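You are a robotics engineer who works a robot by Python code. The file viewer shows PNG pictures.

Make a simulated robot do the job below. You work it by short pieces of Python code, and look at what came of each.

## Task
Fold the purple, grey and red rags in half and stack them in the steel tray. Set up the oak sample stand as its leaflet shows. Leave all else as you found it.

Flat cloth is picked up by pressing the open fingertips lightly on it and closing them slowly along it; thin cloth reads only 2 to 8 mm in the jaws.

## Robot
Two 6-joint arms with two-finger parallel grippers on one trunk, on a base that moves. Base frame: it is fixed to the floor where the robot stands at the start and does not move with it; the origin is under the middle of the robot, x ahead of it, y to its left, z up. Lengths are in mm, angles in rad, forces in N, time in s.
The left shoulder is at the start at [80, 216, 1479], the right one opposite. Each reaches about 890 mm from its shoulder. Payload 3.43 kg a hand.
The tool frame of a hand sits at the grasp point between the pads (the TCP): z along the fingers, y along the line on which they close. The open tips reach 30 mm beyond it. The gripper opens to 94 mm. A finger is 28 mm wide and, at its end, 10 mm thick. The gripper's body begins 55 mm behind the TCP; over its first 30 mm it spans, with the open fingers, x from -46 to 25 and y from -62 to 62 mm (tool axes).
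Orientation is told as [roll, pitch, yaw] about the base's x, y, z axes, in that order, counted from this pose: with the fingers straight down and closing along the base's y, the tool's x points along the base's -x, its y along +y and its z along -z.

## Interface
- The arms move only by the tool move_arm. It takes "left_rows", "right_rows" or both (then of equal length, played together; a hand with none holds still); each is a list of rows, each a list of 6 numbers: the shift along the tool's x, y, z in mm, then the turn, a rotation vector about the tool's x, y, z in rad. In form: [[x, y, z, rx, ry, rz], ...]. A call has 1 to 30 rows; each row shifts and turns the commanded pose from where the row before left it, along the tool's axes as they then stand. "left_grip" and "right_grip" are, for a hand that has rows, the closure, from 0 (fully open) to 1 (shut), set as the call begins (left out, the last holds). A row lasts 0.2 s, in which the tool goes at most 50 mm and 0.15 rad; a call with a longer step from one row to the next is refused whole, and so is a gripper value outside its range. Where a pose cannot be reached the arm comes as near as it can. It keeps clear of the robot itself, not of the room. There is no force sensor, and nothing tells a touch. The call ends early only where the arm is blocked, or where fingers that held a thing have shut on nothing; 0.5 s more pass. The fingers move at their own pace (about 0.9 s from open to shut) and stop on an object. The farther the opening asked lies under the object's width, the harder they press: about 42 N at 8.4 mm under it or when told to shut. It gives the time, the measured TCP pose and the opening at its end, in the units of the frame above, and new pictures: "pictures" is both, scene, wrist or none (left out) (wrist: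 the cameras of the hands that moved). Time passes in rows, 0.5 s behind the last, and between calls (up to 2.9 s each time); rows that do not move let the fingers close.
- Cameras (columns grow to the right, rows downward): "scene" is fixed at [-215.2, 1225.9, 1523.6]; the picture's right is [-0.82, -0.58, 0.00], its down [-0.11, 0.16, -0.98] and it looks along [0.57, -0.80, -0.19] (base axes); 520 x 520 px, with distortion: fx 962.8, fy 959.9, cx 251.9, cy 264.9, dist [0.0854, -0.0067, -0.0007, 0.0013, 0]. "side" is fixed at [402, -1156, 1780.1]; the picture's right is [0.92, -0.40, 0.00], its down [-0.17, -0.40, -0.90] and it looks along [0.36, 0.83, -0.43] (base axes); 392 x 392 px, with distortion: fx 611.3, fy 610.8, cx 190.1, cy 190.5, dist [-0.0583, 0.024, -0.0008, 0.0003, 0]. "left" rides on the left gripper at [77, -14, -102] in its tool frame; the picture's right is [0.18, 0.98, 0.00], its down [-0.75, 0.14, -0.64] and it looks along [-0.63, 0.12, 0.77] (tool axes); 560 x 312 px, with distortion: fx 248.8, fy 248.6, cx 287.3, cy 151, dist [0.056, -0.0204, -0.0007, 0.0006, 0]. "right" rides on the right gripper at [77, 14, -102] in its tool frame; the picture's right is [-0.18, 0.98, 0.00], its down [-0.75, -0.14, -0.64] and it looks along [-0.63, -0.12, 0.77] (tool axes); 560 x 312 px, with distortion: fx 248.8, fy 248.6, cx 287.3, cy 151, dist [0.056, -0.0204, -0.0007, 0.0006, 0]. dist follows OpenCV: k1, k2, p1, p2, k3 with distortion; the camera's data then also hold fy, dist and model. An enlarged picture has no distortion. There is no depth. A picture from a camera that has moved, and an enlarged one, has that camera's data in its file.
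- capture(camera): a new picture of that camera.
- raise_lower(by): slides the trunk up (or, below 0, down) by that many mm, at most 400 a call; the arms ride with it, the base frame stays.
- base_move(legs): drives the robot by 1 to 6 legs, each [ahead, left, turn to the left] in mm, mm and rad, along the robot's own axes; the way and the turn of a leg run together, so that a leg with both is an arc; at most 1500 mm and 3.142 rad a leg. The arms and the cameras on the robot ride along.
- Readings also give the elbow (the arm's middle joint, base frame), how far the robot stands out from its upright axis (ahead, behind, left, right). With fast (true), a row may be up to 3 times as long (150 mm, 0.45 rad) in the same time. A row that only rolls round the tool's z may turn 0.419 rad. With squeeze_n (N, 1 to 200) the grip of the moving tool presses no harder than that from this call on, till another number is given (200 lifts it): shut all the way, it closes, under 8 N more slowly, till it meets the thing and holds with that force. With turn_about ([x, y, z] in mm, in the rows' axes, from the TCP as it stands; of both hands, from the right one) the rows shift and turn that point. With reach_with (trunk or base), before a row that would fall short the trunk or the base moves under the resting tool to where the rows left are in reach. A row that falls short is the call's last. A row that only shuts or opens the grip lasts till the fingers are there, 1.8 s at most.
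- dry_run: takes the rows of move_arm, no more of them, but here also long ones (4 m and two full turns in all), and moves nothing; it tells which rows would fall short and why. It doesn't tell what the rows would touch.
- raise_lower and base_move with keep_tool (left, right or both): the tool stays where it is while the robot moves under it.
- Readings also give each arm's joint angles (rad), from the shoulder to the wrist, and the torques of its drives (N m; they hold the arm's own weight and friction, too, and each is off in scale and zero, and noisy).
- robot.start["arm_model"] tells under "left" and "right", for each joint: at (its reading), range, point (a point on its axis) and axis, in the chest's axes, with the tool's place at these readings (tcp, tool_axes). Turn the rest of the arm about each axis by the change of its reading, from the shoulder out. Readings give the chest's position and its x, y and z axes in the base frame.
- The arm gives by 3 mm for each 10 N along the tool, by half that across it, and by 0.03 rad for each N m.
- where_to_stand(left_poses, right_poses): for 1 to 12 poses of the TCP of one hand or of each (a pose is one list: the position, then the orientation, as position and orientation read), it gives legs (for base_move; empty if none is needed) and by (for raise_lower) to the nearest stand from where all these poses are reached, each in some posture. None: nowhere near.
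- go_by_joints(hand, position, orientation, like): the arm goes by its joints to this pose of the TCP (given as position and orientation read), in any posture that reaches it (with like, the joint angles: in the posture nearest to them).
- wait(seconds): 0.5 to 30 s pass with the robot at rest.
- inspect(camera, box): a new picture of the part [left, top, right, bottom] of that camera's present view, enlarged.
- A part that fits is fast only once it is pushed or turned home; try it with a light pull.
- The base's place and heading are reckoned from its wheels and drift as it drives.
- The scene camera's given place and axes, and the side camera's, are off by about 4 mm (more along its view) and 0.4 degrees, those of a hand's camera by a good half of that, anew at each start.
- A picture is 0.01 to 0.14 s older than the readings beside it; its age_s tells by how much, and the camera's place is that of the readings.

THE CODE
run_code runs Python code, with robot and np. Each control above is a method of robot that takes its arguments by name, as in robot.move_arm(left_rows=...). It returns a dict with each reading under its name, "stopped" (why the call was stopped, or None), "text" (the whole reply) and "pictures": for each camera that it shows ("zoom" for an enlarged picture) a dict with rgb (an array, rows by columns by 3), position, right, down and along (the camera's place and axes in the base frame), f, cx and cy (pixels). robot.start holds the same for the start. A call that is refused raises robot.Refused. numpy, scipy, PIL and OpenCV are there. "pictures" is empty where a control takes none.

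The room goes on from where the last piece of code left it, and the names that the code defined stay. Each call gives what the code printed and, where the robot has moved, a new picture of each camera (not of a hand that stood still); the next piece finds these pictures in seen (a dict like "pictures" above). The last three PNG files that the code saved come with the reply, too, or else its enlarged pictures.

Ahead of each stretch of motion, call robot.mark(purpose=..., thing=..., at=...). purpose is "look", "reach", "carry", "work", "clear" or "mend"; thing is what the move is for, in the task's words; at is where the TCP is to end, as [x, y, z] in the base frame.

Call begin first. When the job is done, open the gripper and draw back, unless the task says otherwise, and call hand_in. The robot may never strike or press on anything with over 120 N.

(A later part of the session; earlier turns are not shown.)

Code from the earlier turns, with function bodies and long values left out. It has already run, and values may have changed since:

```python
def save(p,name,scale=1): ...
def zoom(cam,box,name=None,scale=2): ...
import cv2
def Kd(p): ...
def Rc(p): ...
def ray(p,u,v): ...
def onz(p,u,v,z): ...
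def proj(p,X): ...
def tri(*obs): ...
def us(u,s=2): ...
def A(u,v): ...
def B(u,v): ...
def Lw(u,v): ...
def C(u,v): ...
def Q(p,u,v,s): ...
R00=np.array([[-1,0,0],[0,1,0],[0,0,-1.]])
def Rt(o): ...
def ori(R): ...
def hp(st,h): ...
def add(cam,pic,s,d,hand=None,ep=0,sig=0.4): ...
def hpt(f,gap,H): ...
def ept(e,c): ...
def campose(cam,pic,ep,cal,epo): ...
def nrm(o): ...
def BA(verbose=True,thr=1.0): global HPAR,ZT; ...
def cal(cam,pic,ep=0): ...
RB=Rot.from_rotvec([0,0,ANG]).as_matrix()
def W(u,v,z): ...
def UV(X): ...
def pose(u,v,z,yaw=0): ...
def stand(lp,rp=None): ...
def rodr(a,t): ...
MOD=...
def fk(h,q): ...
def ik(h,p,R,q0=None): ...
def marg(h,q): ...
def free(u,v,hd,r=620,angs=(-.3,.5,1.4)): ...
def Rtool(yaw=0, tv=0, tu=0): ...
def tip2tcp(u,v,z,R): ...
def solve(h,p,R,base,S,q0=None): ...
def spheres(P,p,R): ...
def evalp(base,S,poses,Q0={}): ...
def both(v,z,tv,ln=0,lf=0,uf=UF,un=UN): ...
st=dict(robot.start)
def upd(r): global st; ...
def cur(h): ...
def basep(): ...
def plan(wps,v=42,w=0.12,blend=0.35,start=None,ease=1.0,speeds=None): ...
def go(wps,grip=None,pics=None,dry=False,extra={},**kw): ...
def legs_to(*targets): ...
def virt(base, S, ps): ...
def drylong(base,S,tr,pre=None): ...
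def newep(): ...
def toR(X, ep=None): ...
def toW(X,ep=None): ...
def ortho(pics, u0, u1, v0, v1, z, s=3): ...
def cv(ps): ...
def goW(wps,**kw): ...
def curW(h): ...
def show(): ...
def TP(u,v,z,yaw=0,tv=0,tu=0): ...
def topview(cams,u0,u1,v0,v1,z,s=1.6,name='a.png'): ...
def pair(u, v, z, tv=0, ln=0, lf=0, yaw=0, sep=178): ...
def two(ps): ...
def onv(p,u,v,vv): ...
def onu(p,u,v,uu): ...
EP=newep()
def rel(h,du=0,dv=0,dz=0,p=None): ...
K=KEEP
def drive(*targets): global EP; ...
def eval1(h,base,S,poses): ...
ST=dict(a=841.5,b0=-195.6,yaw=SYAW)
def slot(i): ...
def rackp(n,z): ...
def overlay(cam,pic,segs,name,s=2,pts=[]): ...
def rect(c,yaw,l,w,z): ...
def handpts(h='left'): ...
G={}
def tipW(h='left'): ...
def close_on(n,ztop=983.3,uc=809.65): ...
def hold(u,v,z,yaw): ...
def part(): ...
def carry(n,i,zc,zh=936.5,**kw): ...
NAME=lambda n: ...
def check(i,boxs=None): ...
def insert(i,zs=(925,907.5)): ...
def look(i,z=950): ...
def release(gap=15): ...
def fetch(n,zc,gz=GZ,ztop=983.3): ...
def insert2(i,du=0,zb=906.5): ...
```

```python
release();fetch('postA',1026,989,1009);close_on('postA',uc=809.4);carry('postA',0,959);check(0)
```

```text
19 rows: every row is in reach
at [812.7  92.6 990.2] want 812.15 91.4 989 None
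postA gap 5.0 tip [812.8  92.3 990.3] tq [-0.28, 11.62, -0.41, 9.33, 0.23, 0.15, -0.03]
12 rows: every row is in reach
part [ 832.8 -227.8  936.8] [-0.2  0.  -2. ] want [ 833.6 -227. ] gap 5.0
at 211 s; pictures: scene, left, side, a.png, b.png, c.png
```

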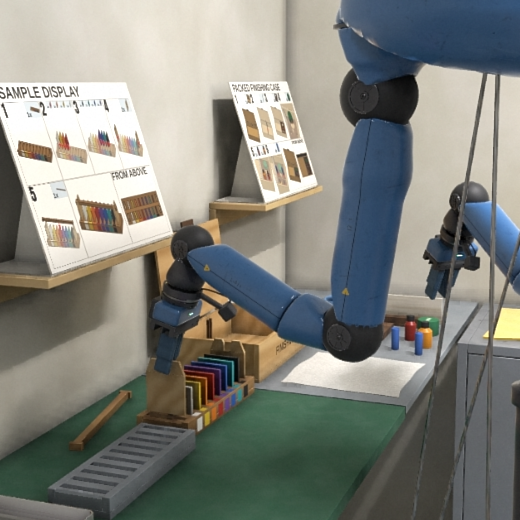

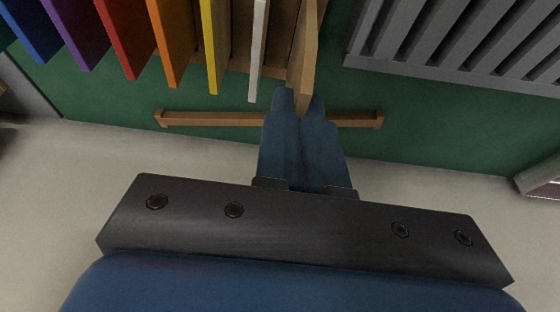

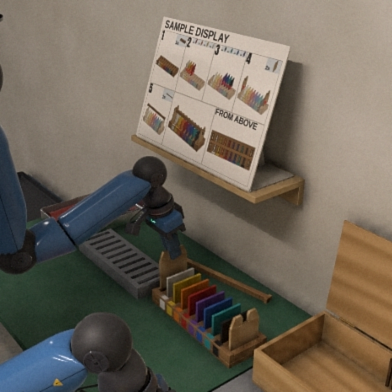

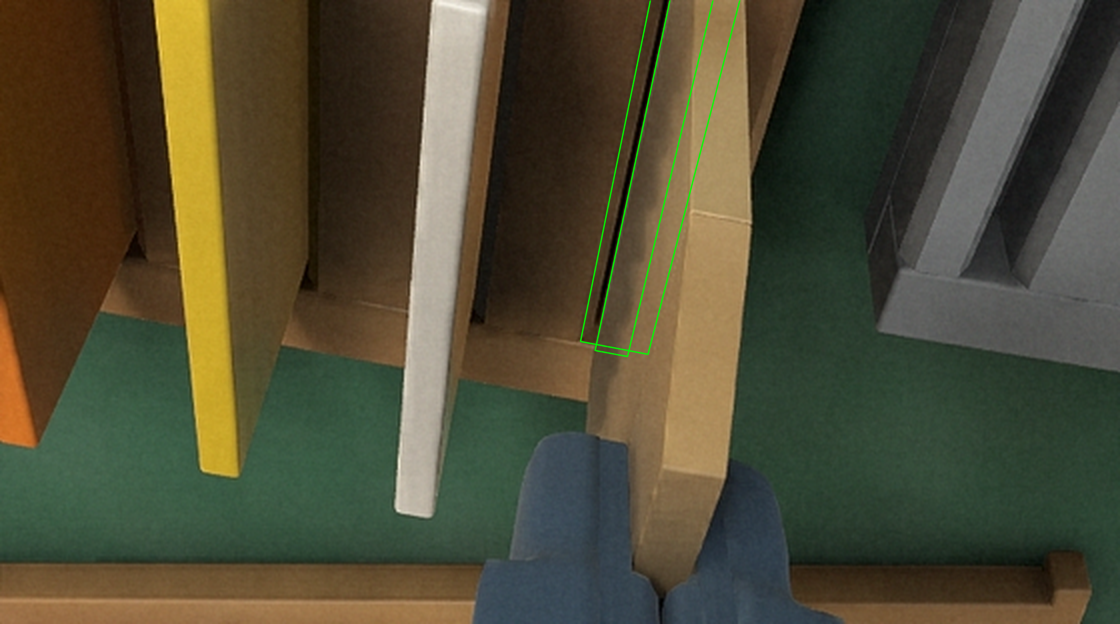

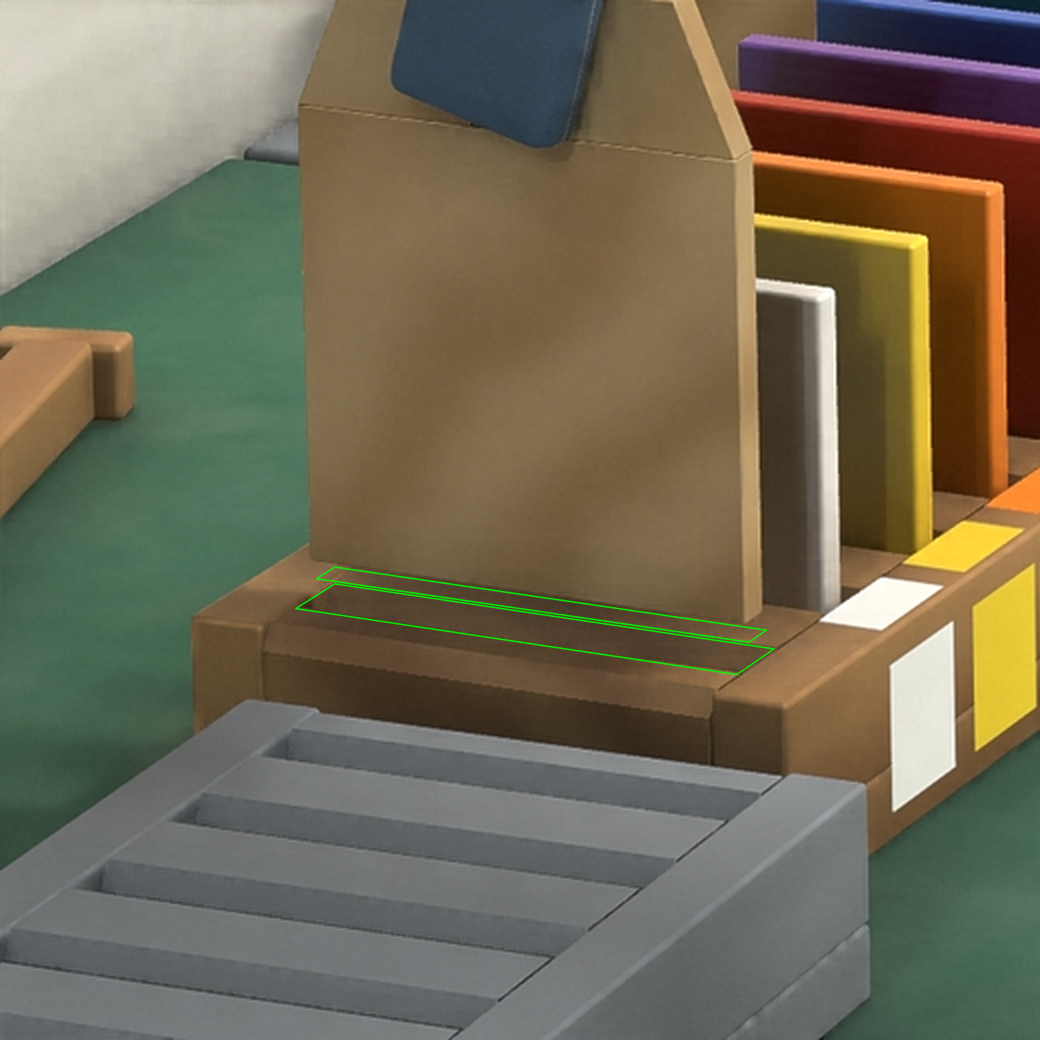

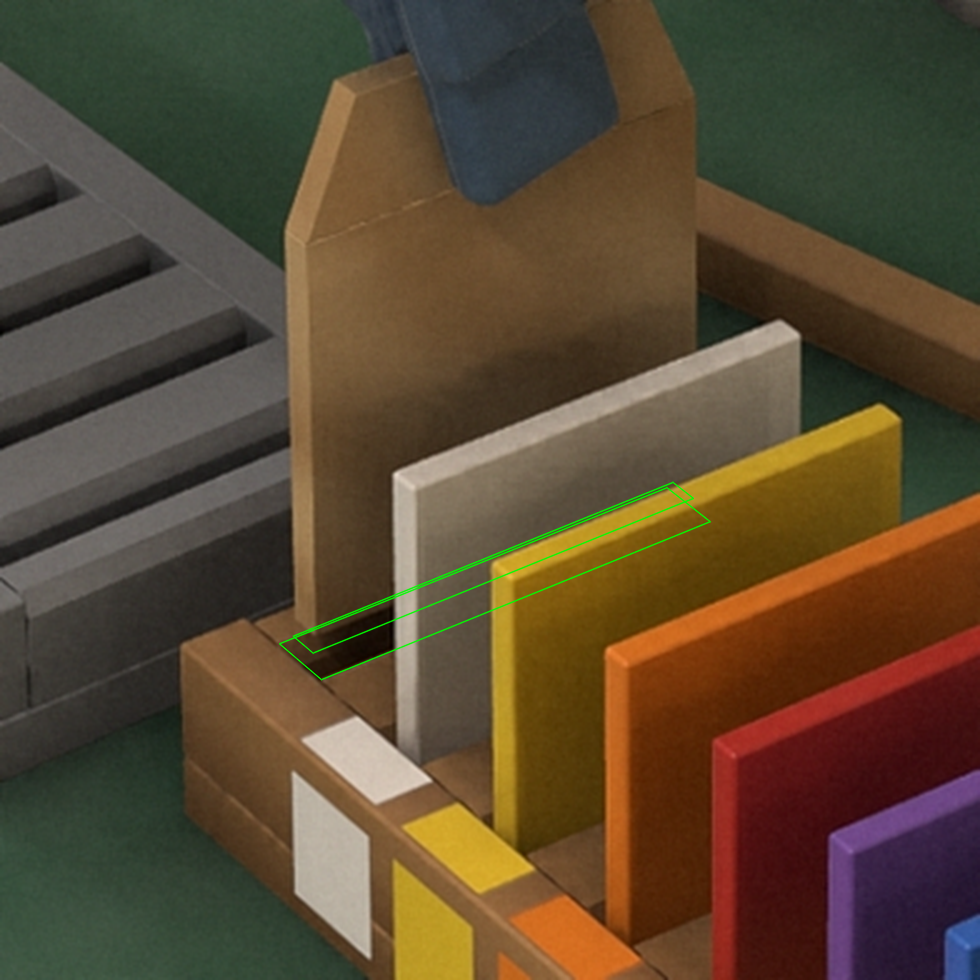

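```python
ok=insert2(0,-0.6)
Lb=zoom('left',[130,90,410,200],'a.png',2)
Cb=zoom('scene',[60,380,145,465],'b.png',2)
look_=zoom('side',[140,235,280,375],'c.png',2.5)
```

```text
-> [ 833.2 -227.3  924.9] [-0.2  0.  -2.5] tq [-0.29, 7.93, -0.49, 9.55, -0.1, 0.28, -0.04]
  -> [ 833.4 -226.8  908.5] [ 0.3  0.  -2. ] tq [-0.26, 6.78, -0.62, 7.45, -0.04, -0.13, -0.07]
at 213 s; pictures: scene, left, side, a.png, b.png, c.png
```

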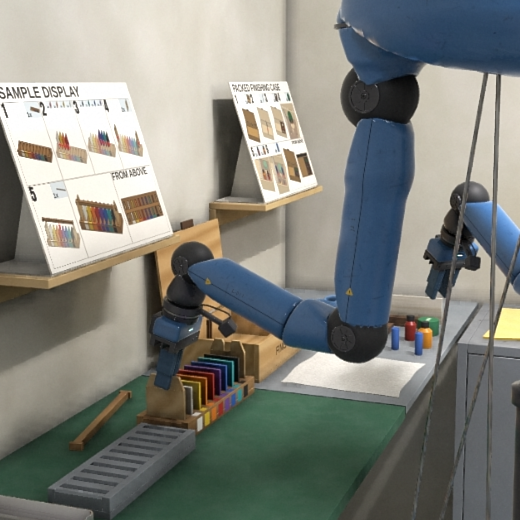

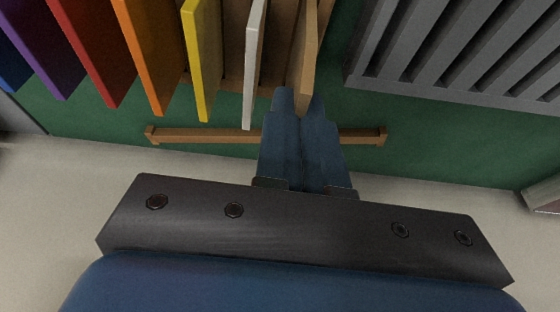

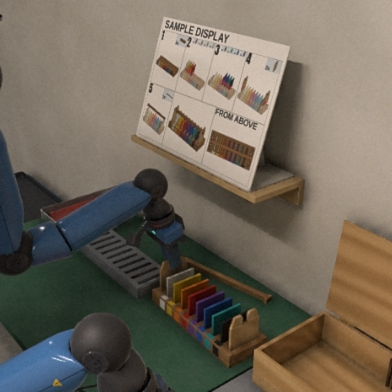

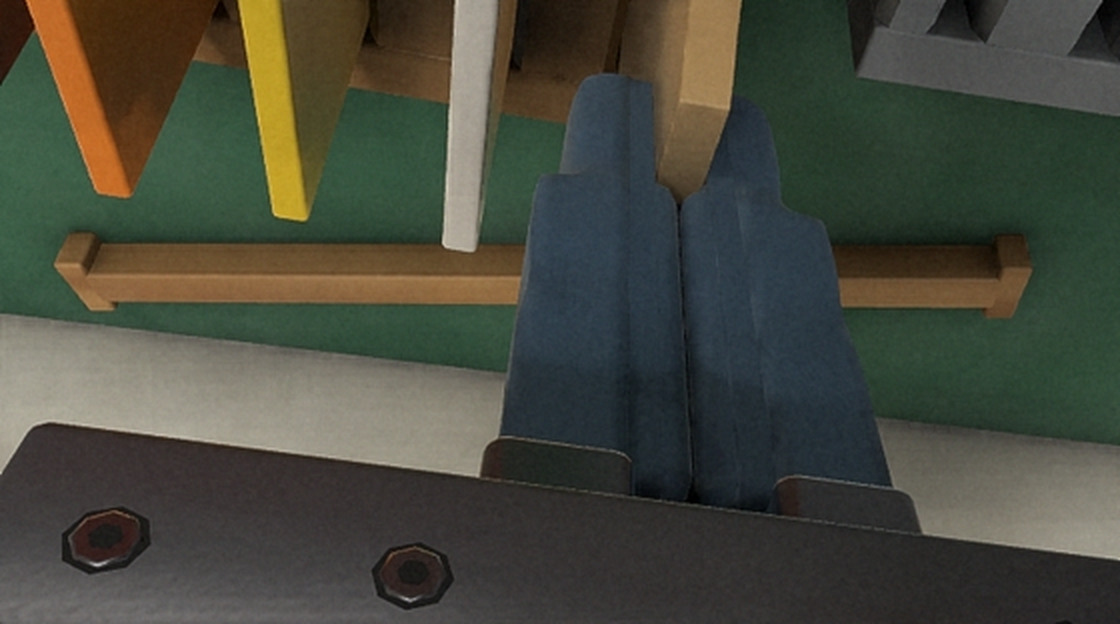

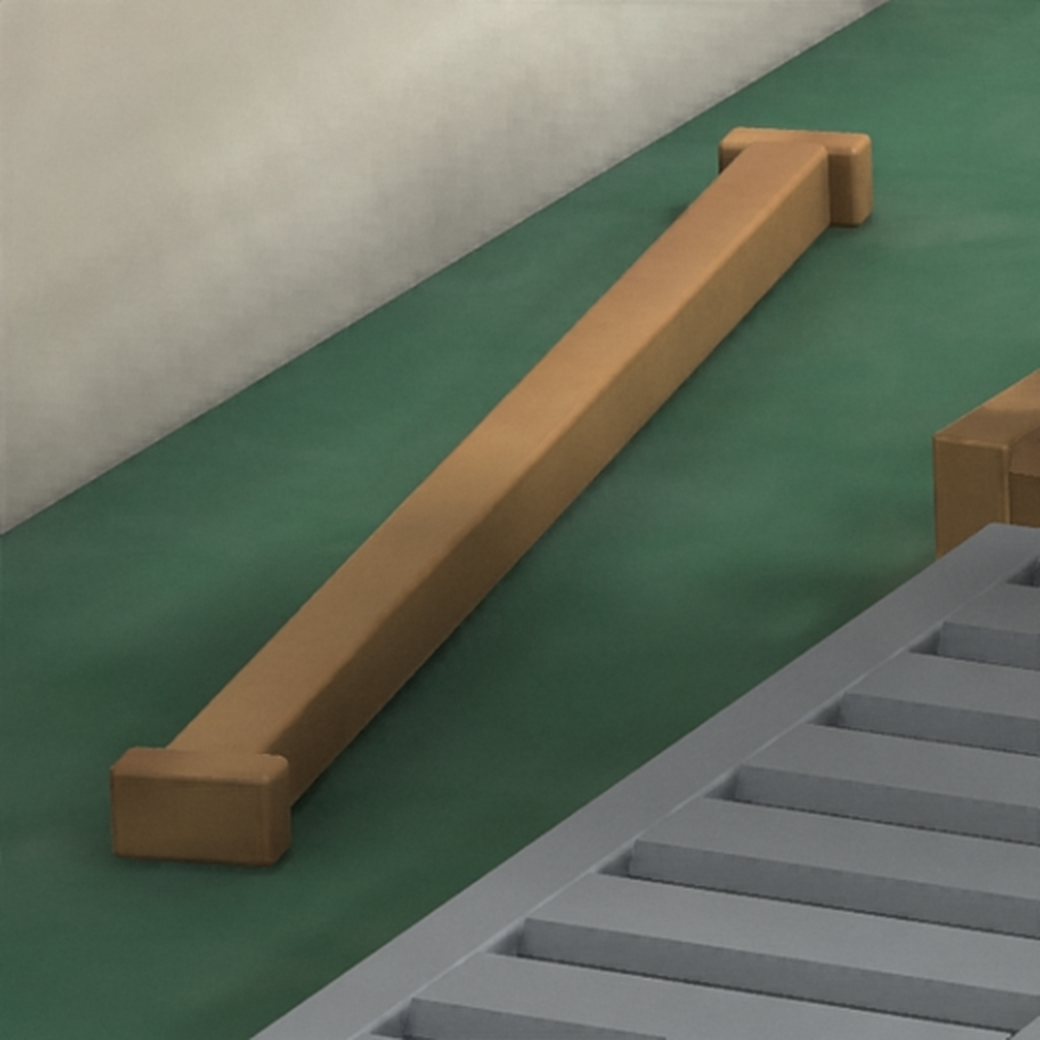

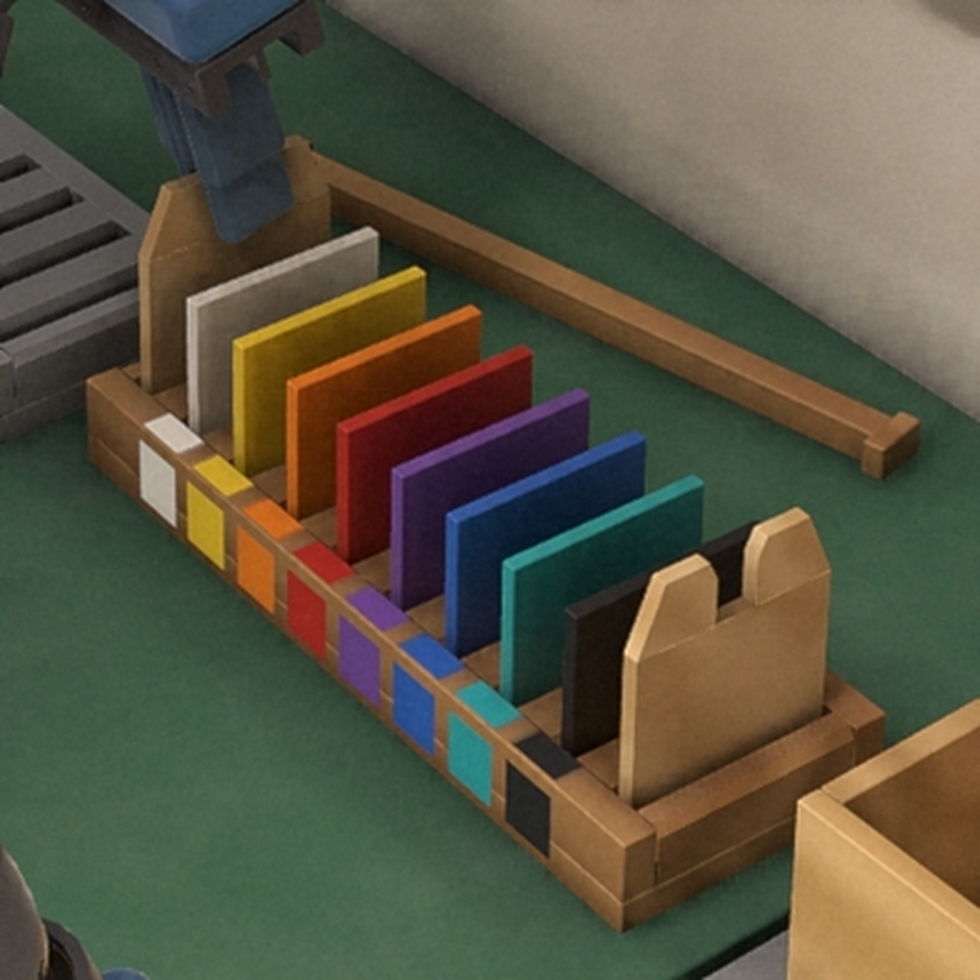

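```python
cb=cal('scene',Cb);b1=cal('side',K['sd_bar1']);b2=cal('side',K['sd_bar2']);lb=cal('left',Lb,EP)
BP={}
for n,s_,d_,pic in[('Lon',(272,780),(176,343),b1),('Lof',(111,773),(261,289),b1),('Lin',(290,757),(212,357),b1),('Lif',(135,747),(291,303),b1),('Ron',(870,135),(690,583),b2),('Rof',(733,127),(769,520),b2),('Rin',(852,152),(650,565),b2),('Rif',(719,144),(729,503),b2)]:
    X,e=tri(Q(cb,*s_,2),Q(pic,*d_,2.5));BP[n]=UV(X);print(n,BP[n],e)
zt=np.mean([p[2] for p in BP.values()])
for q in[(1032,268),(1001,268),(1014,318),(985,317),(55,265),(82,264),(90,309),(115,308),(300,276),(300,303),(900,279),(900,308)]: print(q,UV(onz(*Q(lb,*q,2),zt)))
Lc=np.mean([BP[k] for k in BP if k[0]=='L'],0);Rc_=np.mean([BP[k] for k in BP if k[0]=='R'],0)
BC=(Lc+Rc_)/2;d=Lc-Rc_;BYAW=np.degrees(np.arctan2(-d[0],d[1]));print('centre',BC,'yaw',BYAW,'len',np.linalg.norm(d))
ax=d/np.linalg.norm(d);nx=np.array([ax[1],-ax[0],0])
for k in BP: print(k,round((BP[k]-BC)@ax,1),round((BP[k]-BC)@nx,1))
for q in[(300,613),(500,400),(680,215),(400,620),(600,400),(780,205)]: X=UV(onz(*Q(cb,*q,2),zt));print(q,round((X-BC)@nx,1))
```

```text
Lon [ 934.  -106.7  912.3] [0.2, 0.2]
Lof [ 957.1 -101.5  912.2] [0.5, 0.5]
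Lin [ 936.  -114.7  912.5] [0.3, 0.3]
Lif [ 958.  -109.5  912.9] [0.3, 0.3]
Ron [ 991.2 -388.1  912.8] [0.2, 0.2]
Rof [1014.  -383.5  912.9] [0.1, 0.1]
Rin [ 990.1 -380.1  912.4] [0.1, 0.1]
Rif [1012.4 -375.8  912.6] [0.1, 0.1]
(1032, 268) [ 933.4 -106.3  912.6]
(1001, 268) [ 935.1 -114.7  912.6]
(1014, 318) [ 956.5 -100.6  912.6]
(985, 317) [ 957.8 -109.1  912.6]
(55, 265) [ 990.1 -388.1  912.6]
(82, 264) [ 987.9 -379.6  912.6]
(90, 309) [1012.  -384.1  912.6]
(115, 308) [1009.7 -375.7  912.6]
(300, 276) [ 980.2 -314.3  912.6]
(300, 303) [ 994.4 -315.9  912.6]
(900, 279) [ 945.5 -140.3  912.6]
(900, 308) [ 958.7 -135.3  912.6]
centre [ 974.1 -245.   912.6] yaw 11.492712416361824 len 279.39114101098016
Lon 143.5 -11.7
Lof 144.0 11.9
Lin 135.2 -11.4
Lif 136.0 11.2
Ron -143.7 -11.7
Rof -143.7 11.5
Rin -135.6 -11.2
Rif -135.8 11.4
(300, 613) 6.1
(500, 400) 6.8
(680, 215) 6.5
(400, 620) -9.3
(600, 400) -8.4
(780, 205) -7.9
at 213 s; pictures: none, as the robot has not moved
```

```python
print(BC,BYAW,ST,G)
print(tipW())
show()
```

```text
[ 974.1 -245.   912.6] 11.492712416361824 {'a': 841.5, 'b0': -195.6, 'yaw': -2.15} {'t': array([ 24.6,   0. , 107.6]), 'R': array([[-1. ,  0. , -0.3],
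       [ 0. ,  1. ,  0. ],
       [ 0.3,  0. , -1. ]]), 'n': 'postA'}
(array([ 836.8, -227.3,  989.8]), array([[-0.9, -0.2,  0.3],
       [-0.2,  1. ,  0.1],
       [-0.3,  0. , -1. ]]))
left tip [ 836.8 -227.3  989.8] rot [  0.3 -15.2  -2.1] gap 5.0 tq [-0.26, 6.78, -0.62, 7.45, -0.04, -0.13, -0.07]
right tip [ 455.4 -756.4 1073.4] rot [  0.1 -25.  -43.8] gap 22.3 tq [-0.23, 8.61, 1.05, 5.96, 0.03, 0.52, -0.13]
base [ 240.6 -263.9] -44.15 S 1499.6 t 213.1 stopped None
at 213 s; pictures: none, as the robot has not moved
```

```python
from PIL import Image
r=robot.capture(camera='scene');Image.fromarray(r['pictures']['scene']['rgb']).resize((1040,1040)).save('a.png')
r=robot.capture(camera='side');Image.fromarray(r['pictures']['side']['rgb']).resize((980,980)).save('b.png')
r=robot.capture(camera='left');Image.fromarray(r['pictures']['left']['rgb']).resize((1120,624)).save('c.png')
```

```text
at 213 s; pictures: a.png, b.png, c.png
```

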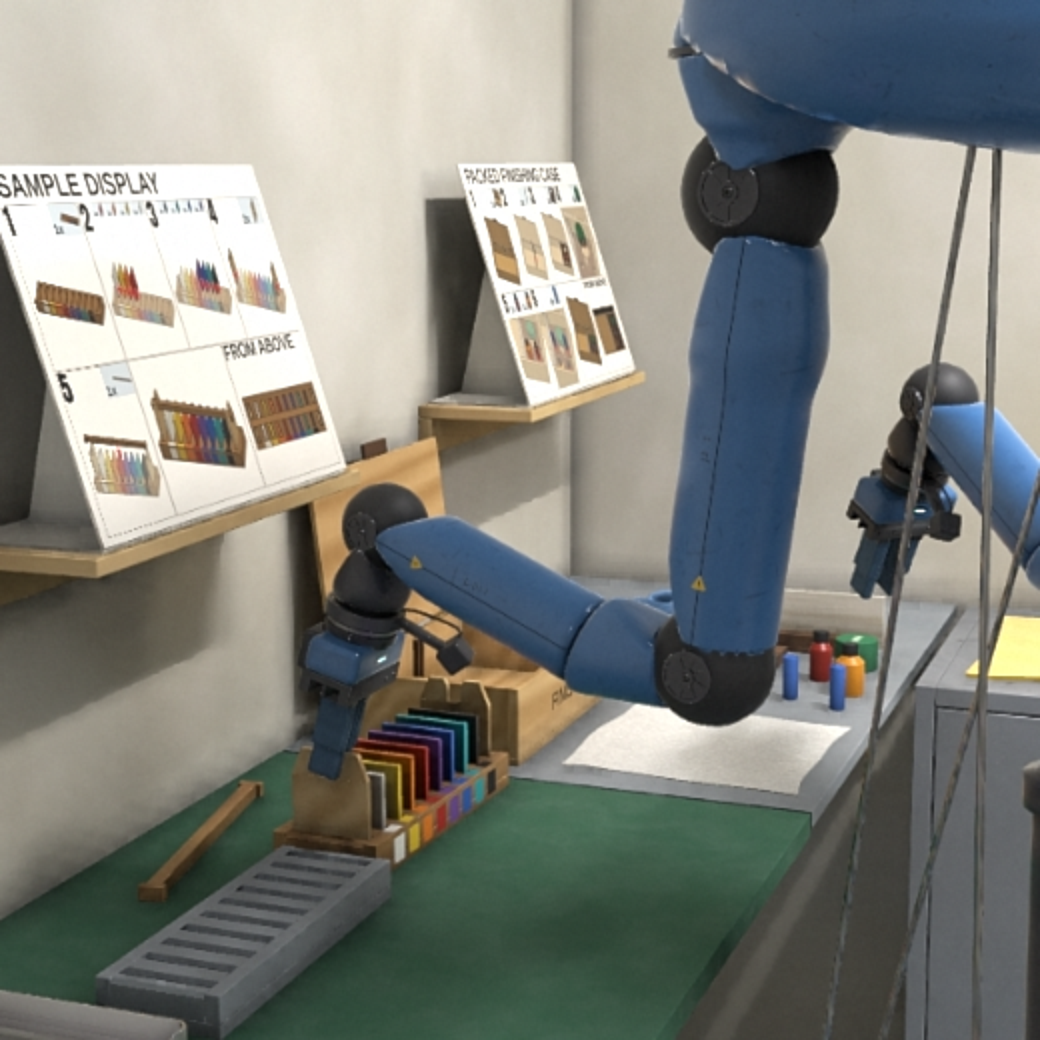

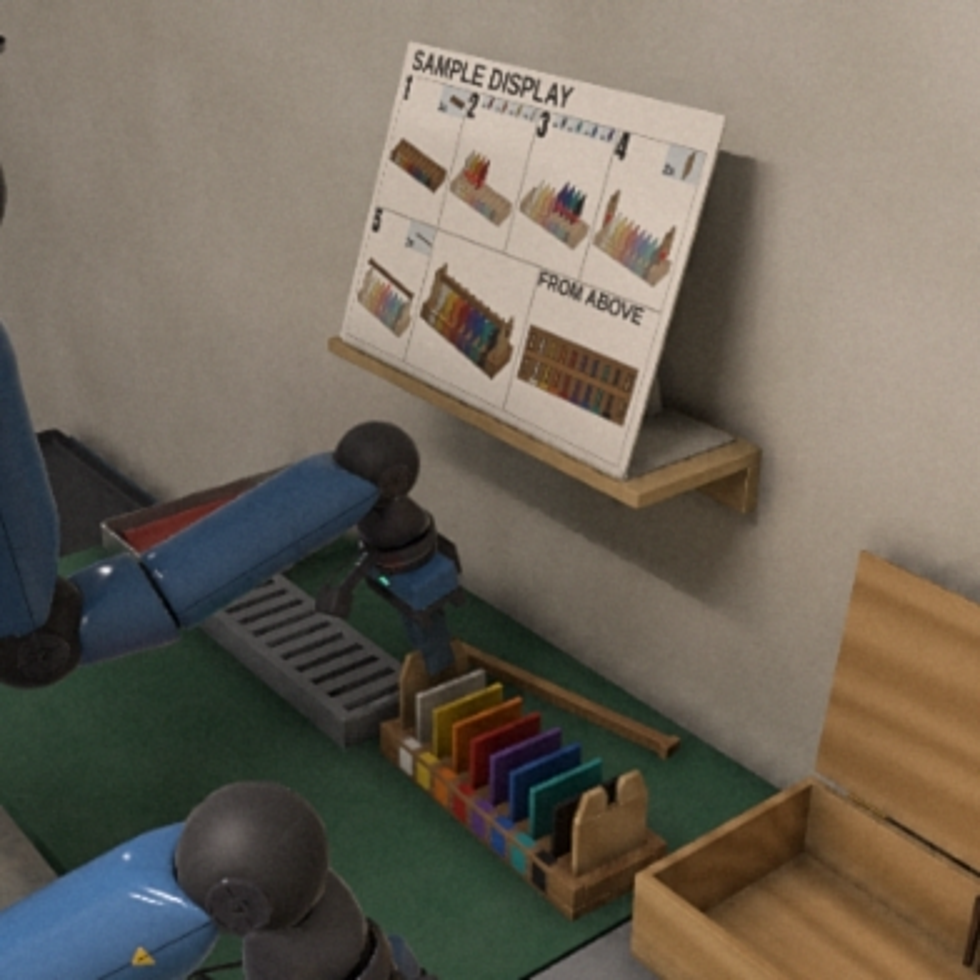

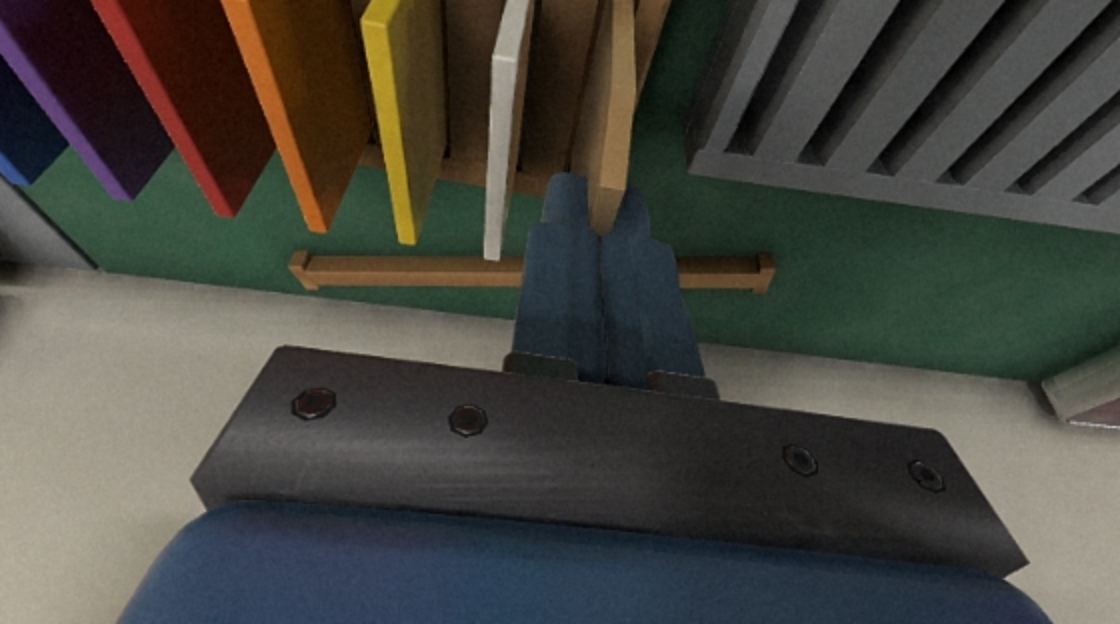

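```python
pl=r['pictures']['left'];pc=cal('left',pl,EP)
def rayd(p,x,y,s=2):
    x=(x+.5)/s-.5;y=(y+.5)/s-.5
    d=np.array(p.get('dist',[0,0,0,0,0]),float);K=np.array([[p['f'],0,p['cx']],[0,p.get('fy',p['f']),p['cy']],[0,0,1]])
    n=cv2.undistortPoints(np.array([[[x,y]]],float),K,d)[0,0]
    return np.array(p['right'])*n[0]+np.array(p['down'])*n[1]+np.array(p['along'])
def hitz(p,x,y,z,s=2):
    d=rayd(p,x,y,s);P=np.array(p['position']);return UV(P+d*(z-P[2])/d[2])
for q in [(100,270),(300,296),(500,318),(720,347),(900,366),(1030,379)]: print('wall',hitz(pc,*q,899))
p,R=curW('left')
for q in [(278,347),(935,430),(192,478),(1027,562)]:
    d=R.T@rayd(pc,*q);P=R.T@(np.array(pc['position'])-p);print('body',q,P+d*(25-P[0])/d[0],P+d*(-55-P[2])/d[2])
for q in [(693,150),(1100,195),(688,172)]: print('rack',hitz(pc,*q,935),hitz(pc,*q,899))
print(MOD['left']['rng'])
base=(233,-265,np.radians(-43.6))
for yw in (-90,90):
  for off in (0,40,70):
    for tu in (0,-8):
        c=BC[:2]+off*np.array([-np.sin(np.radians(BYAW)),np.cos(np.radians(BYAW))])
        R=RB@rodr([0,0,1],np.radians(BYAW))@rodr([0,1,0],np.radians(tu))@rodr([0,0,1],np.radians(yw))@R00
        R2=RB@rodr([0,0,1],np.radians(-2.15+yw))@R00
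        print(yw,off,tu,np.round(eval1('left',base,1499.5,[(tip2tcp(*c,902,R),R),(tip2tcp(828.7,-357.4+off,1022,R2),R2)]),0).tolist())
```

```text
wall [1039.9 -525.9  899. ]
wall [1043.2 -401.8  899. ]
wall [1041.3 -262.1  899. ]
wall [1045.5  -92.9  899. ]
wall [1041.9   49.1  899. ]
wall [1038.3  152.2  899. ]
body (278, 347) [ 25.  -46.1 -56.8] [ 22.9 -47.2 -55. ]
body (935, 430) [ 25.   44.4 -56.5] [ 23.3  46.4 -55. ]
body (192, 478) [ 25.  -46.  -74.6] [-12.3 -66.7 -55. ]
body (1027, 562) [ 25.   44.9 -74.6] [-12.5  91.1 -55. ]
rack [ 847.2 -186.5  935. ] [ 873.6 -174.2  899. ]
rack [841.6 -23.7 935. ] [866.7  24.9 899. ]
rack [ 857.7 -184.9  935. ] [ 886.5 -172.2  899. ]
[[-1.9  1.9]
 [-1.2  2.2]
 [ 0.   2.6]
 [-2.9  2.9]
 [-2.   2. ]
 [-3.   3. ]]
-90 0 0 [[29.0, 72.0, 90.0, 46.0, 164.0, 33.0, 102.0, 0.0, 1218.0], [182.0, 90.0, 81.0, 48.0, 164.0, 1.0, 106.0, 0.0, 1159.0]]
-90 0 -8 [[53.0, 73.0, 93.0, 58.0, 161.0, 36.0, 104.0, 0.0, 1192.0], [182.0, 90.0, 81.0, 48.0, 164.0, 1.0, 106.0, 0.0, 1159.0]]
-90 40 0 [[39.0, 68.0, 93.0, 52.0, 164.0, 31.0, 98.0, 0.0, 1206.0], [196.0, 85.0, 79.0, 44.0, 164.0, -0.0, 101.0, 0.0, 1154.0]]
-90 40 -8 [[63.0, 69.0, 90.0, 62.0, 162.0, 35.0, 99.0, 0.0, 1184.0], [196.0, 85.0, 79.0, 44.0, 164.0, -0.0, 101.0, 0.0, 1154.0]]
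-90 70 0 [[45.0, 65.0, 95.0, 54.0, 164.0, 30.0, 95.0, 0.0, 1200.0], [205.0, 81.0, 77.0, 42.0, 164.0, -1.0, 97.0, 0.0, 1151.0]]
-90 70 -8 [[70.0, 66.0, 88.0, 64.0, 162.0, 34.0, 96.0, 0.0, 1179.0], [205.0, 81.0, 77.0, 42.0, 164.0, -1.0, 97.0, 0.0, 1151.0]]
90 0 0 [[29.0, 72.0, 90.0, 46.0, 164.0, 33.0, 62.0, 0.0, 1218.0], [182.0, 90.0, 81.0, 48.0, 164.0, 1.0, 58.0, 0.0, 1159.0]]
90 0 -8 [[53.0, 73.0, 93.0, 58.0, 161.0, 36.0, 60.0, 0.0, 1192.0], [182.0, 90.0, 81.0, 48.0, 164.0, 1.0, 58.0, 0.0, 1159.0]]
90 40 0 [[39.0, 68.0, 93.0, 52.0, 164.0, 31.0, 66.0, 0.0, 1206.0], [196.0, 85.0, 79.0, 44.0, 164.0, -0.0, 63.0, 0.0, 1154.0]]
90 40 -8 [[63.0, 69.0, 90.0, 62.0, 162.0, 35.0, 65.0, 0.0, 1184.0], [196.0, 85.0, 79.0, 44.0, 164.0, -0.0, 63.0, 0.0, 1154.0]]
90 70 0 [[45.0, 65.0, 95.0, 54.0, 164.0, 30.0, 69.0, 0.0, 1200.0], [205.0, 81.0, 77.0, 42.0, 164.0, -1.0, 67.0, 0.0, 1151.0]]
90 70 -8 [[70.0, 66.0, 88.0, 64.0, 162.0, 34.0, 68.0, 0.0, 1179.0], [205.0, 81.0, 77.0, 42.0, 164.0, -1.0, 67.0, 0.0, 1151.0]]
at 213 s; pictures: none, as the robot has not moved
```

```python
def boxpts(x,y,z,st=8):
    g=[np.linspace(a,b,max(2,int(np.ceil((b-a)/st))+1)) for a,b in (x,y,z)]
    P=np.stack(np.meshgrid(*g,indexing='ij'),-1).reshape(-1,3)
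    m=np.zeros(len(P),bool)
    for k,(a,b) in enumerate((x,y,z)): m|=(P[:,k]==a)|(P[:,k]==b)
    return P[m]
def handpts(gap):
    g=gap/2;L=[]
    for s in(1,-1):
        L.append(boxpts((-14,14),sorted((s*g,s*(g+11))),(5,30),6));L.append(boxpts((-14,14),sorted((s*g,s*(g+17))),(-55,5),7))
    L+=[boxpts((-46,25),(-47,47),(-85,-55),6),boxpts((-46,30),(-50,50),(-135,-85),10),boxpts((55,98),(-36,8),(-122,-84),7),boxpts((20,85),(-30,10),(-160,-110),10)]
    return np.vstack(L)
sy=np.radians(ST['yaw'])
OB={'wall':((1140,0,1200),(100,2000,600),0),'shelf':((968,-197,1226),(73,229,9),0),'leaf':((975,-197,1400),(66,215,170),0),
    'stand':((*(slot(0)+slot(9))/2,916),(50,153,17),sy),'tiles':((*(slot(0)+slot(9))/2,950),(38,105,33.5),sy),
    'postL':((*slot(0),960),(40,3,49),sy),'postR':((*slot(9),960),(40,3,49),sy),'rack':((812,-20,917),(50,166,18),0),'box':((880,-720,950),(160,150,50),0)}
def sdf(P,b):
    c,h,a=b;d=(P-np.array(c))@rodr([0,0,1],a);q=np.abs(d)-h
    return np.linalg.norm(np.maximum(q,0),axis=1)+np.minimum(q.max(1),0)
O0=W(0,0,0)
def toUV(P): return (P-O0)@RB
def BP(u,v,z,yaw,lean=0):
    R=RB@rodr([0,0,1],np.radians(yaw))@rodr([0,1,0],np.radians(lean))@rodr([0,0,1],-np.pi/2)@R00
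    return (tip2tcp(u,v,z,R),R)
OFF=20
BARP=np.vstack([boxpts((-144-OFF,144-OFF),(-7.2,7.2),(18.5,32.5),7),boxpts((-144-OFF,-136-OFF),(-12,12),(18.5,32.5),7),boxpts((136-OFF,144-OFF),(-12,12),(18.5,32.5),7)])
def clr(p,R,gap,bar=False,q0=None):
    P=toUV(p+handpts(gap)@R.T);out={}
    q,e,J=solve('left',p,R,base,1499.5,q0)
    sp=toUV(np.vstack([p-R[:,2]*z for z in(150,175,205)]+list(np.linspace(J[2],J[4],10))));rad=np.array([38,38,39]+[42]*9+[39])
    for k,b in OB.items():
        out[k]=min(sdf(P,b).min(),(sdf(sp,b)-rad).min())
        if bar: out['bar-'+k]=sdf(toUV(p+BARP@R.T),b).min()
    return out,np.degrees(marg('left',q)).min(),680-np.linalg.norm(J[4]-J[1]),q
def checkpath(wps,gap,bar=False,start=None,**kw):
    rows,ps=plan({'left':wps},start={'left':start or curW('left')},**kw);q=None
    for p,R in ps['left']:
        o,m,rm,q=clr(p,R,gap,bar,q);k=sorted(o,key=o.get)[:3]
        print(np.round(UV(p+30*R[:,2])),'jm %.0f reach %.0f'%(m,rm),' '.join('%s %.0f'%(x,o[x]) for x in k))
print(UV(W(100,200,300)),toUV(W(100,200,300)))
dv=np.array([-np.sin(np.radians(BYAW)),np.cos(np.radians(BYAW))]);GP=BC[:2]+OFF*dv-[.5,0];print(GP)
APP=[TP(838,-227.3,1024,-2.15,0,-16),BP(885,-175,1020,50,-0) ,BP(925,-160,955,BYAW+8,-20),BP(955,-205,930,BYAW,-8),BP(*GP,922,BYAW,0)]
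Rm=RB@rodr([0,1,0],np.radians(-20))@rodr([0,0,1],np.radians(-35))@R00
APP[1]=(tip2tcp(885,-175,1015,Rm),Rm)
checkpath(APP,36)
zoom('side',[120,110,320,230],'a.png',1);zoom('scene',[0,200,200,330],'b.png',1)
```

```text
[100. 200. 300.] [100. 200. 300.]
[ 969.6 -225.4]
[ 837. -227. 1002.] jm 17 reach 245 postL 15 tiles 15 rack 65
[ 842. -223. 1022.] jm 14 reach 256 postL 14 tiles 34 shelf 56
[ 851. -213. 1021.] jm 16 reach 251 postL 7 tiles 35 shelf 45
[ 861. -202. 1020.] jm 17 reach 245 postL 4 shelf 36 tiles 40
[ 871. -191. 1018.] jm 19 reach 239 postL 9 shelf 29 tiles 46
[ 880. -180. 1016.] jm 20 reach 232 postL 15 shelf 25 leaf 43
[ 889. -174. 1009.] jm 22 reach 222 postL 22 shelf 30 leaf 45
[ 896. -171.  998.] jm 23 reach 208 postL 20 shelf 33 leaf 51
[ 903. -168.  987.] jm 25 reach 195 postL 23 shelf 29 rack 43
[ 911. -165.  976.] jm 27 reach 182 shelf 24 postL 27 rack 36
[ 918. -162.  965.] jm 30 reach 169 shelf 21 postL 22 rack 32
[ 927. -165.  954.] jm 31 reach 152 postL 10 shelf 18 stand 31
[ 941. -184.  942.] jm 29 reach 123 shelf 9 postL 11 leaf 25
[ 955. -205.  931.] jm 28 reach 89 shelf 11 postL 25 leaf 26
[ 966. -220.  924.] jm 27 reach 57 shelf 8 wall 20 leaf 24
[ 970. -225.  922.] jm 28 reach 46 shelf 7 wall 12 leaf 20
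at 213 s; pictures: a.png, b.png
```

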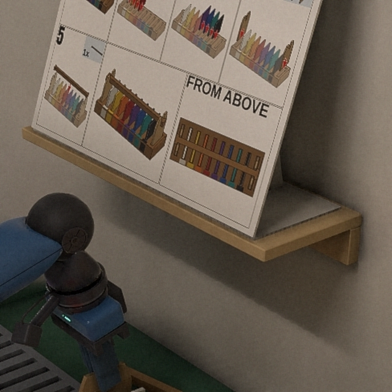

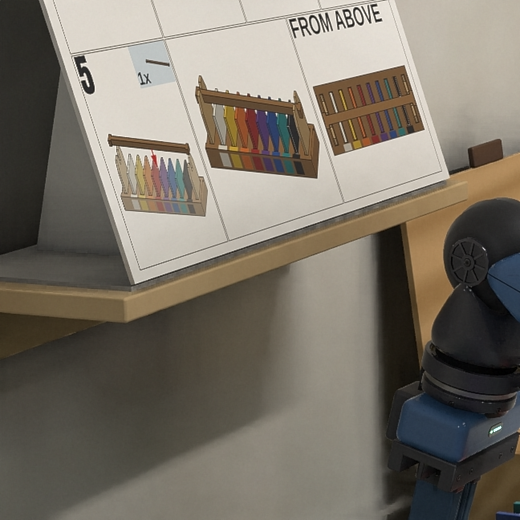

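```python
def clr(p,R,gap,bar=False,q0=None):
    P=toUV(p+handpts(gap)@R.T);out={}
    q,e,J=solve('left',p,R,base,1499.5,q0)
    d=J[2]-J[4];L=np.linalg.norm(d);d/=L;ss=np.arange(0,L,12.)
    sp=toUV(np.vstack([p-R[:,2]*z for z in(150,175,205)]+[J[4]+d*s for s in ss]));rad=np.r_[38,38,39,np.interp(ss,[0,75,130,250],[30,36,41,46])]
    for k,b in OB.items():
        out[k]=min(sdf(P,b).min(),(sdf(sp,b)-rad).min())
        if bar: out['bar-'+k]=sdf(toUV(p+BARP@R.T),b).min()
    out.pop('leaf')
    return out,np.degrees(marg('left',q)).min(),680-np.linalg.norm(J[4]-J[1]),q
def MP(u,v,z,lean,yaw):
    R=RB@rodr([0,1,0],np.radians(lean))@rodr([0,0,1],np.radians(yaw))@R00;return (tip2tcp(u,v,z,R),R)
APP=[MP(839,-227.4,1027,-17,-2.2),MP(878,-165,1018,-22,-25),MP(912,-150,955,-24,-62),BP(940,-175,926,BYAW,-17),BP(GP[0]-2,GP[1],920,BYAW,-7)]
checkpath(APP,30)
print();checkpath([BP(*GP,901.5,BYAW,0)],30,start=APP[-1],v=10)
TG=(slot(0)+slot(9))/2+OFF*np.array([-np.sin(sy),np.cos(sy)]);print(TG)
CAR=[BP(GP[0]-3,GP[1]-2,914,BYAW,-3),BP(950,-290,920,5,-14),BP(930,-330,945,0,-23),BP(915,-337,1000,-2,-24),BP(895,TG[1],1033,-2.15,-20),BP(TG[0]+10,TG[1],1028,-2.15,-7),BP(*TG,1018,-2.15,-3)]
print();checkpath(CAR,14,True,start=BP(*GP,901.5,BYAW,0),v=35)
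print(eval1('left',base,1499.5,[BP(*TG,z,-2.15,0) for z in(1020,1010,1000,987)]))
goW({'left':APP},dry=True)
p,R=curW('left');q,e,J=solve('left',p,R,base,1499.5)
pic=robot.capture(camera='scene')['pictures']['scene']
overlay('scene',pic,[(J[2],J[4]),(J[4],p),(W(895,31,1217),W(895,-426,1217)),(W(895,31,1217),W(1041,31,1217)),(W(1041,100,899),W(1041,-500,899))],'a.png',2)
```

```text
[ 838. -227. 1009.] jm 17 reach 249 postL 12 tiles 21 shelf 68
[ 846. -217. 1025.] jm 16 reach 259 postL 11 tiles 38 shelf 55
[ 857. -199. 1023.] jm 18 reach 254 postL 8 shelf 45 tiles 46
[ 868. -180. 1020.] jm 21 reach 247 postL 20 shelf 36 tiles 59
[ 879. -166. 1015.] jm 23 reach 239 shelf 32 postL 32 tiles 68
[ 885. -162. 1004.] jm 26 reach 228 postL 33 shelf 37 rack 59
[ 892. -159.  993.] jm 28 reach 216 postL 33 shelf 46 rack 47
[ 898. -156.  981.] jm 31 reach 205 rack 36 postL 37 stand 50
[ 904. -153.  969.] jm 34 reach 193 rack 27 postL 34 stand 42
[ 911. -151.  958.] jm 36 reach 181 postL 22 rack 24 stand 37
[ 920. -157.  947.] jm 36 reach 164 postL 9 rack 27 stand 33
[ 930. -166.  936.] jm 36 reach 144 postL -1 stand 27 rack 30
[ 941. -179.  927.] jm 35 reach 121 postL 4 tiles 24 stand 26
[ 959. -210.  922.] jm 32 reach 86 postL 23 shelf 25 tiles 37
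[ 968. -225.  920.] jm 31 reach 68 shelf 24 wall 28 postL 34

[ 968. -225.  916.] jm 31 reach 60 wall 24 shelf 25 postL 36
[ 969. -225.  906.] jm 31 reach 43 wall 16 shelf 24 postL 42
[ 970. -225.  902.] jm 32 reach 34 wall 12 shelf 23 postL 45
[ 829.4 -337.5]

[ 968. -227.  909.] jm 31 reach 46 wall 18 shelf 23 bar-wall 28
[ 961. -247.  916.] jm 31 reach 66 postL 26 shelf 29 wall 34
[ 953. -279.  919.] jm 34 reach 86 tiles 19 postL 20 shelf 29
[ 941. -308.  931.] jm 36 reach 110 tiles 14 postL 19 shelf 29
[ 929. -329.  952.] jm 37 reach 136 tiles 20 stand 34 postL 34
[ 919. -335.  985.] jm 32 reach 163 tiles 24 shelf 33 bar-postL 33
[ 905. -337. 1016.] jm 24 reach 188 bar-postR 24 bar-postL 24 shelf 29
[ 882. -337. 1031.] jm 15 reach 202 bar-postR 16 bar-postL 17 shelf 18
[ 853. -337. 1029.] jm 8 reach 205 bar-postR 15 bar-postL 16 shelf 27
[ 834. -337. 1022.] jm 4 reach 201 bar-postR 10 bar-postL 10 shelf 35
[ 829. -337. 1018.] jm 3 reach 197 bar-postL 6 bar-postR 6 bar-tiles 32
[[ 188.    87.4   79.8   46.3  164.     0.4  103.9    0.  1156.6]
 [ 182.9   87.4   79.4   47.5  164.     2.1  103.9    0.  1155.7]
 [ 177.7   87.4   79.    48.8  164.     3.8  103.9    0.  1154.8]
 [ 170.7   87.4   78.5   50.5  164.     6.1  103.9    0.  1153.8]]
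15 rows: every row is in reach
at 213 s; pictures: scene, side, a.png
```

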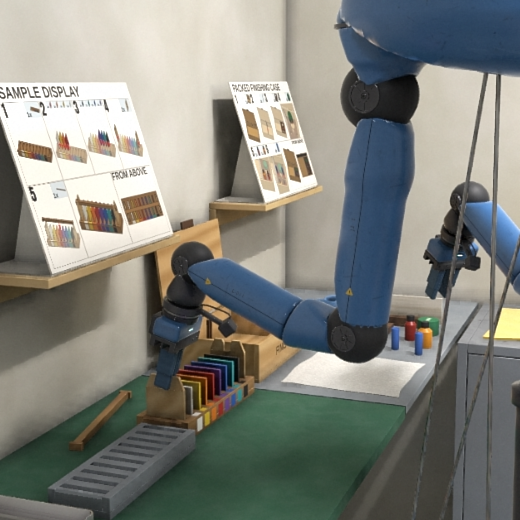

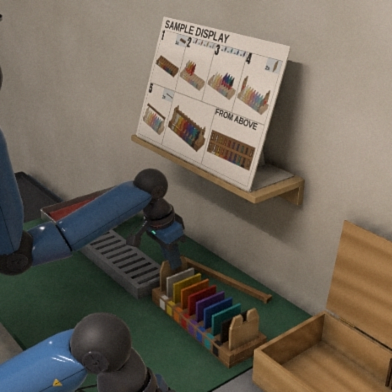

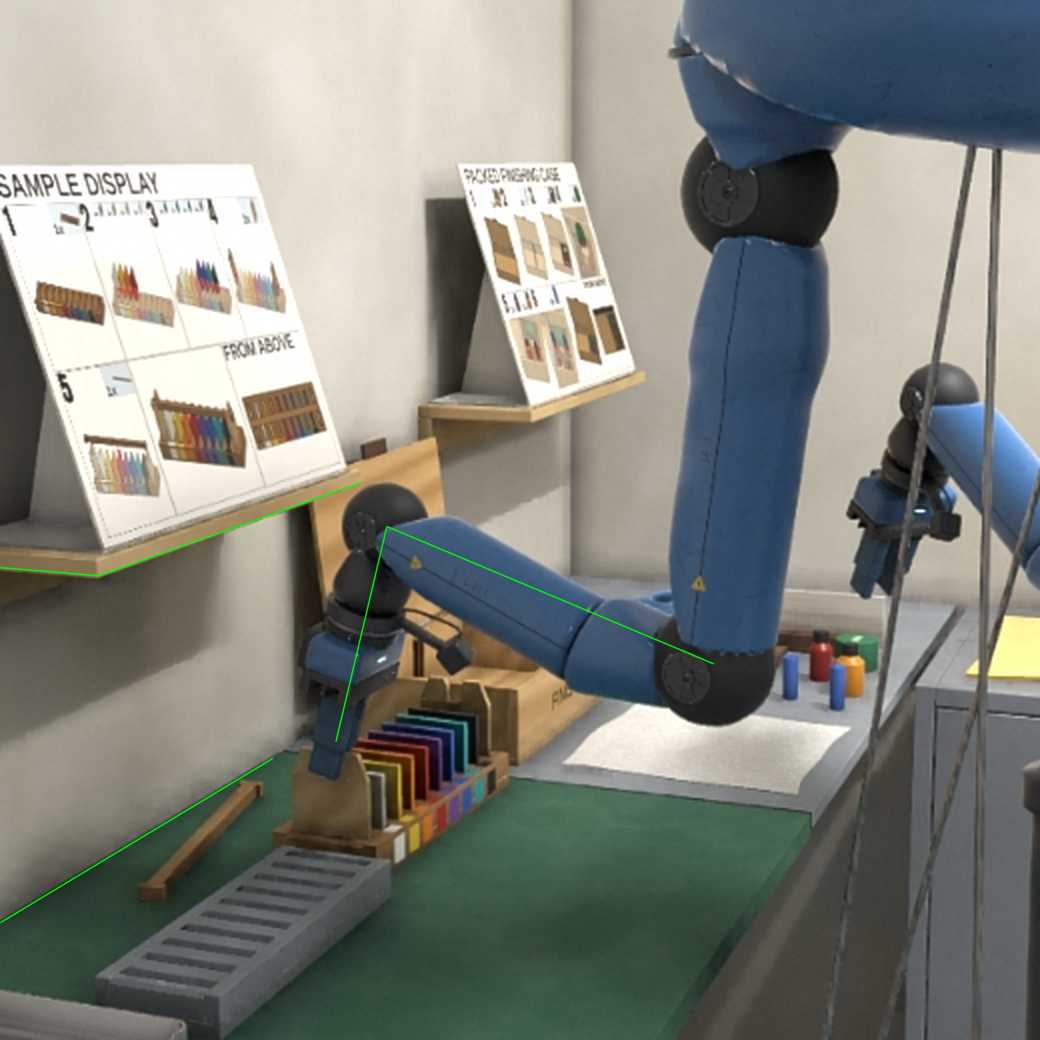

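```python
APP=[MP(839,-227.4,1031,-17,-2.2),MP(878,-165,1020,-22,-25),MP(914,-132,955,-23,-62),BP(948,-150,926,BYAW,-14),BP(GP[0]-2,GP[1],921,BYAW,-6)]
checkpath(APP,30,speeds=[25,42,42,42,38])
CAR=[BP(GP[0]-2,GP[1]-2,915,BYAW,-3),BP(957,-290,921,5,-12),BP(935,-330,945,0,-22),BP(917,-337,1000,-2,-24),BP(895,TG[1],1035,-2.15,-21),BP(TG[0]+10,TG[1],1030,-2.15,-7),BP(*TG,1018,-2.15,0)]
print();checkpath(CAR,14,True,start=BP(*GP,901.5,BYAW,0),v=32)
goW({'left':APP},dry=True,speeds=[25,42,42,42,38])
```

```text
[ 837. -227.  997.] jm 18 reach 242 tiles 10 postL 12 stand 61
[ 839. -227. 1019.] jm 15 reach 256 postL 13 tiles 31 shelf 63
[ 845. -217. 1029.] jm 15 reach 261 postL 15 tiles 42 shelf 54
[ 857. -199. 1026.] jm 17 reach 256 postL 11 shelf 44 tiles 48
[ 868. -181. 1023.] jm 20 reach 249 postL 22 shelf 35 tiles 60
[ 878. -165. 1018.] jm 23 reach 241 shelf 30 postL 33 tiles 69
[ 886. -158. 1006.] jm 25 reach 229 shelf 35 postL 38 rack 62
[ 892. -152.  994.] jm 28 reach 216 postL 40 shelf 45 rack 49
[ 899. -146.  982.] jm 30 reach 203 rack 38 postL 48 shelf 49
[ 906. -140.  970.] jm 33 reach 191 rack 29 postL 41 shelf 47
[ 913. -134.  958.] jm 35 reach 178 rack 26 postL 34 shelf 46
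[ 923. -137.  947.] jm 35 reach 158 postL 28 rack 31 shelf 34
[ 935. -143.  937.] jm 34 reach 136 postL 23 shelf 24 rack 36
[ 947. -152.  928.] jm 33 reach 113 postL 21 shelf 23 stand 45
[ 957. -183.  924.] jm 31 reach 92 shelf 23 postL 26 tiles 40
[ 965. -214.  922.] jm 30 reach 73 shelf 23 wall 31 postL 33
[ 968. -225.  921.] jm 30 reach 66 shelf 22 wall 26 postL 35

[ 968. -227.  910.] jm 31 reach 47 wall 18 shelf 22 bar-wall 27
[ 964. -249.  917.] jm 31 reach 64 shelf 26 postL 30 wall 31
[ 958. -280.  920.] jm 33 reach 78 shelf 27 tiles 27 postL 28
[ 948. -306.  931.] jm 35 reach 101 tiles 18 postL 22 shelf 23
[ 935. -327.  948.] jm 36 reach 127 tiles 25 shelf 29 postL 32
[ 925. -334.  976.] jm 33 reach 153 tiles 26 shelf 28 bar-postL 39
[ 913. -337. 1005.] jm 27 reach 179 bar-postL 28 bar-postR 29 shelf 29
[ 895. -337. 1030.] jm 20 reach 200 shelf 18 bar-postR 21 bar-postL 22
[ 870. -337. 1033.] jm 12 reach 206 bar-postR 18 bar-postL 18 shelf 21
[ 844. -337. 1029.] jm 6 reach 205 bar-postR 16 bar-postL 17 shelf 28
[ 832. -337. 1021.] jm 2 reach 193 bar-postL 10 bar-postR 10 shelf 32
[ 829. -337. 1018.] jm 1 reach 187 bar-postL 6 bar-postR 6 shelf 28
17 rows: every row is in reach
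at 213 s; pictures: scene, side
```

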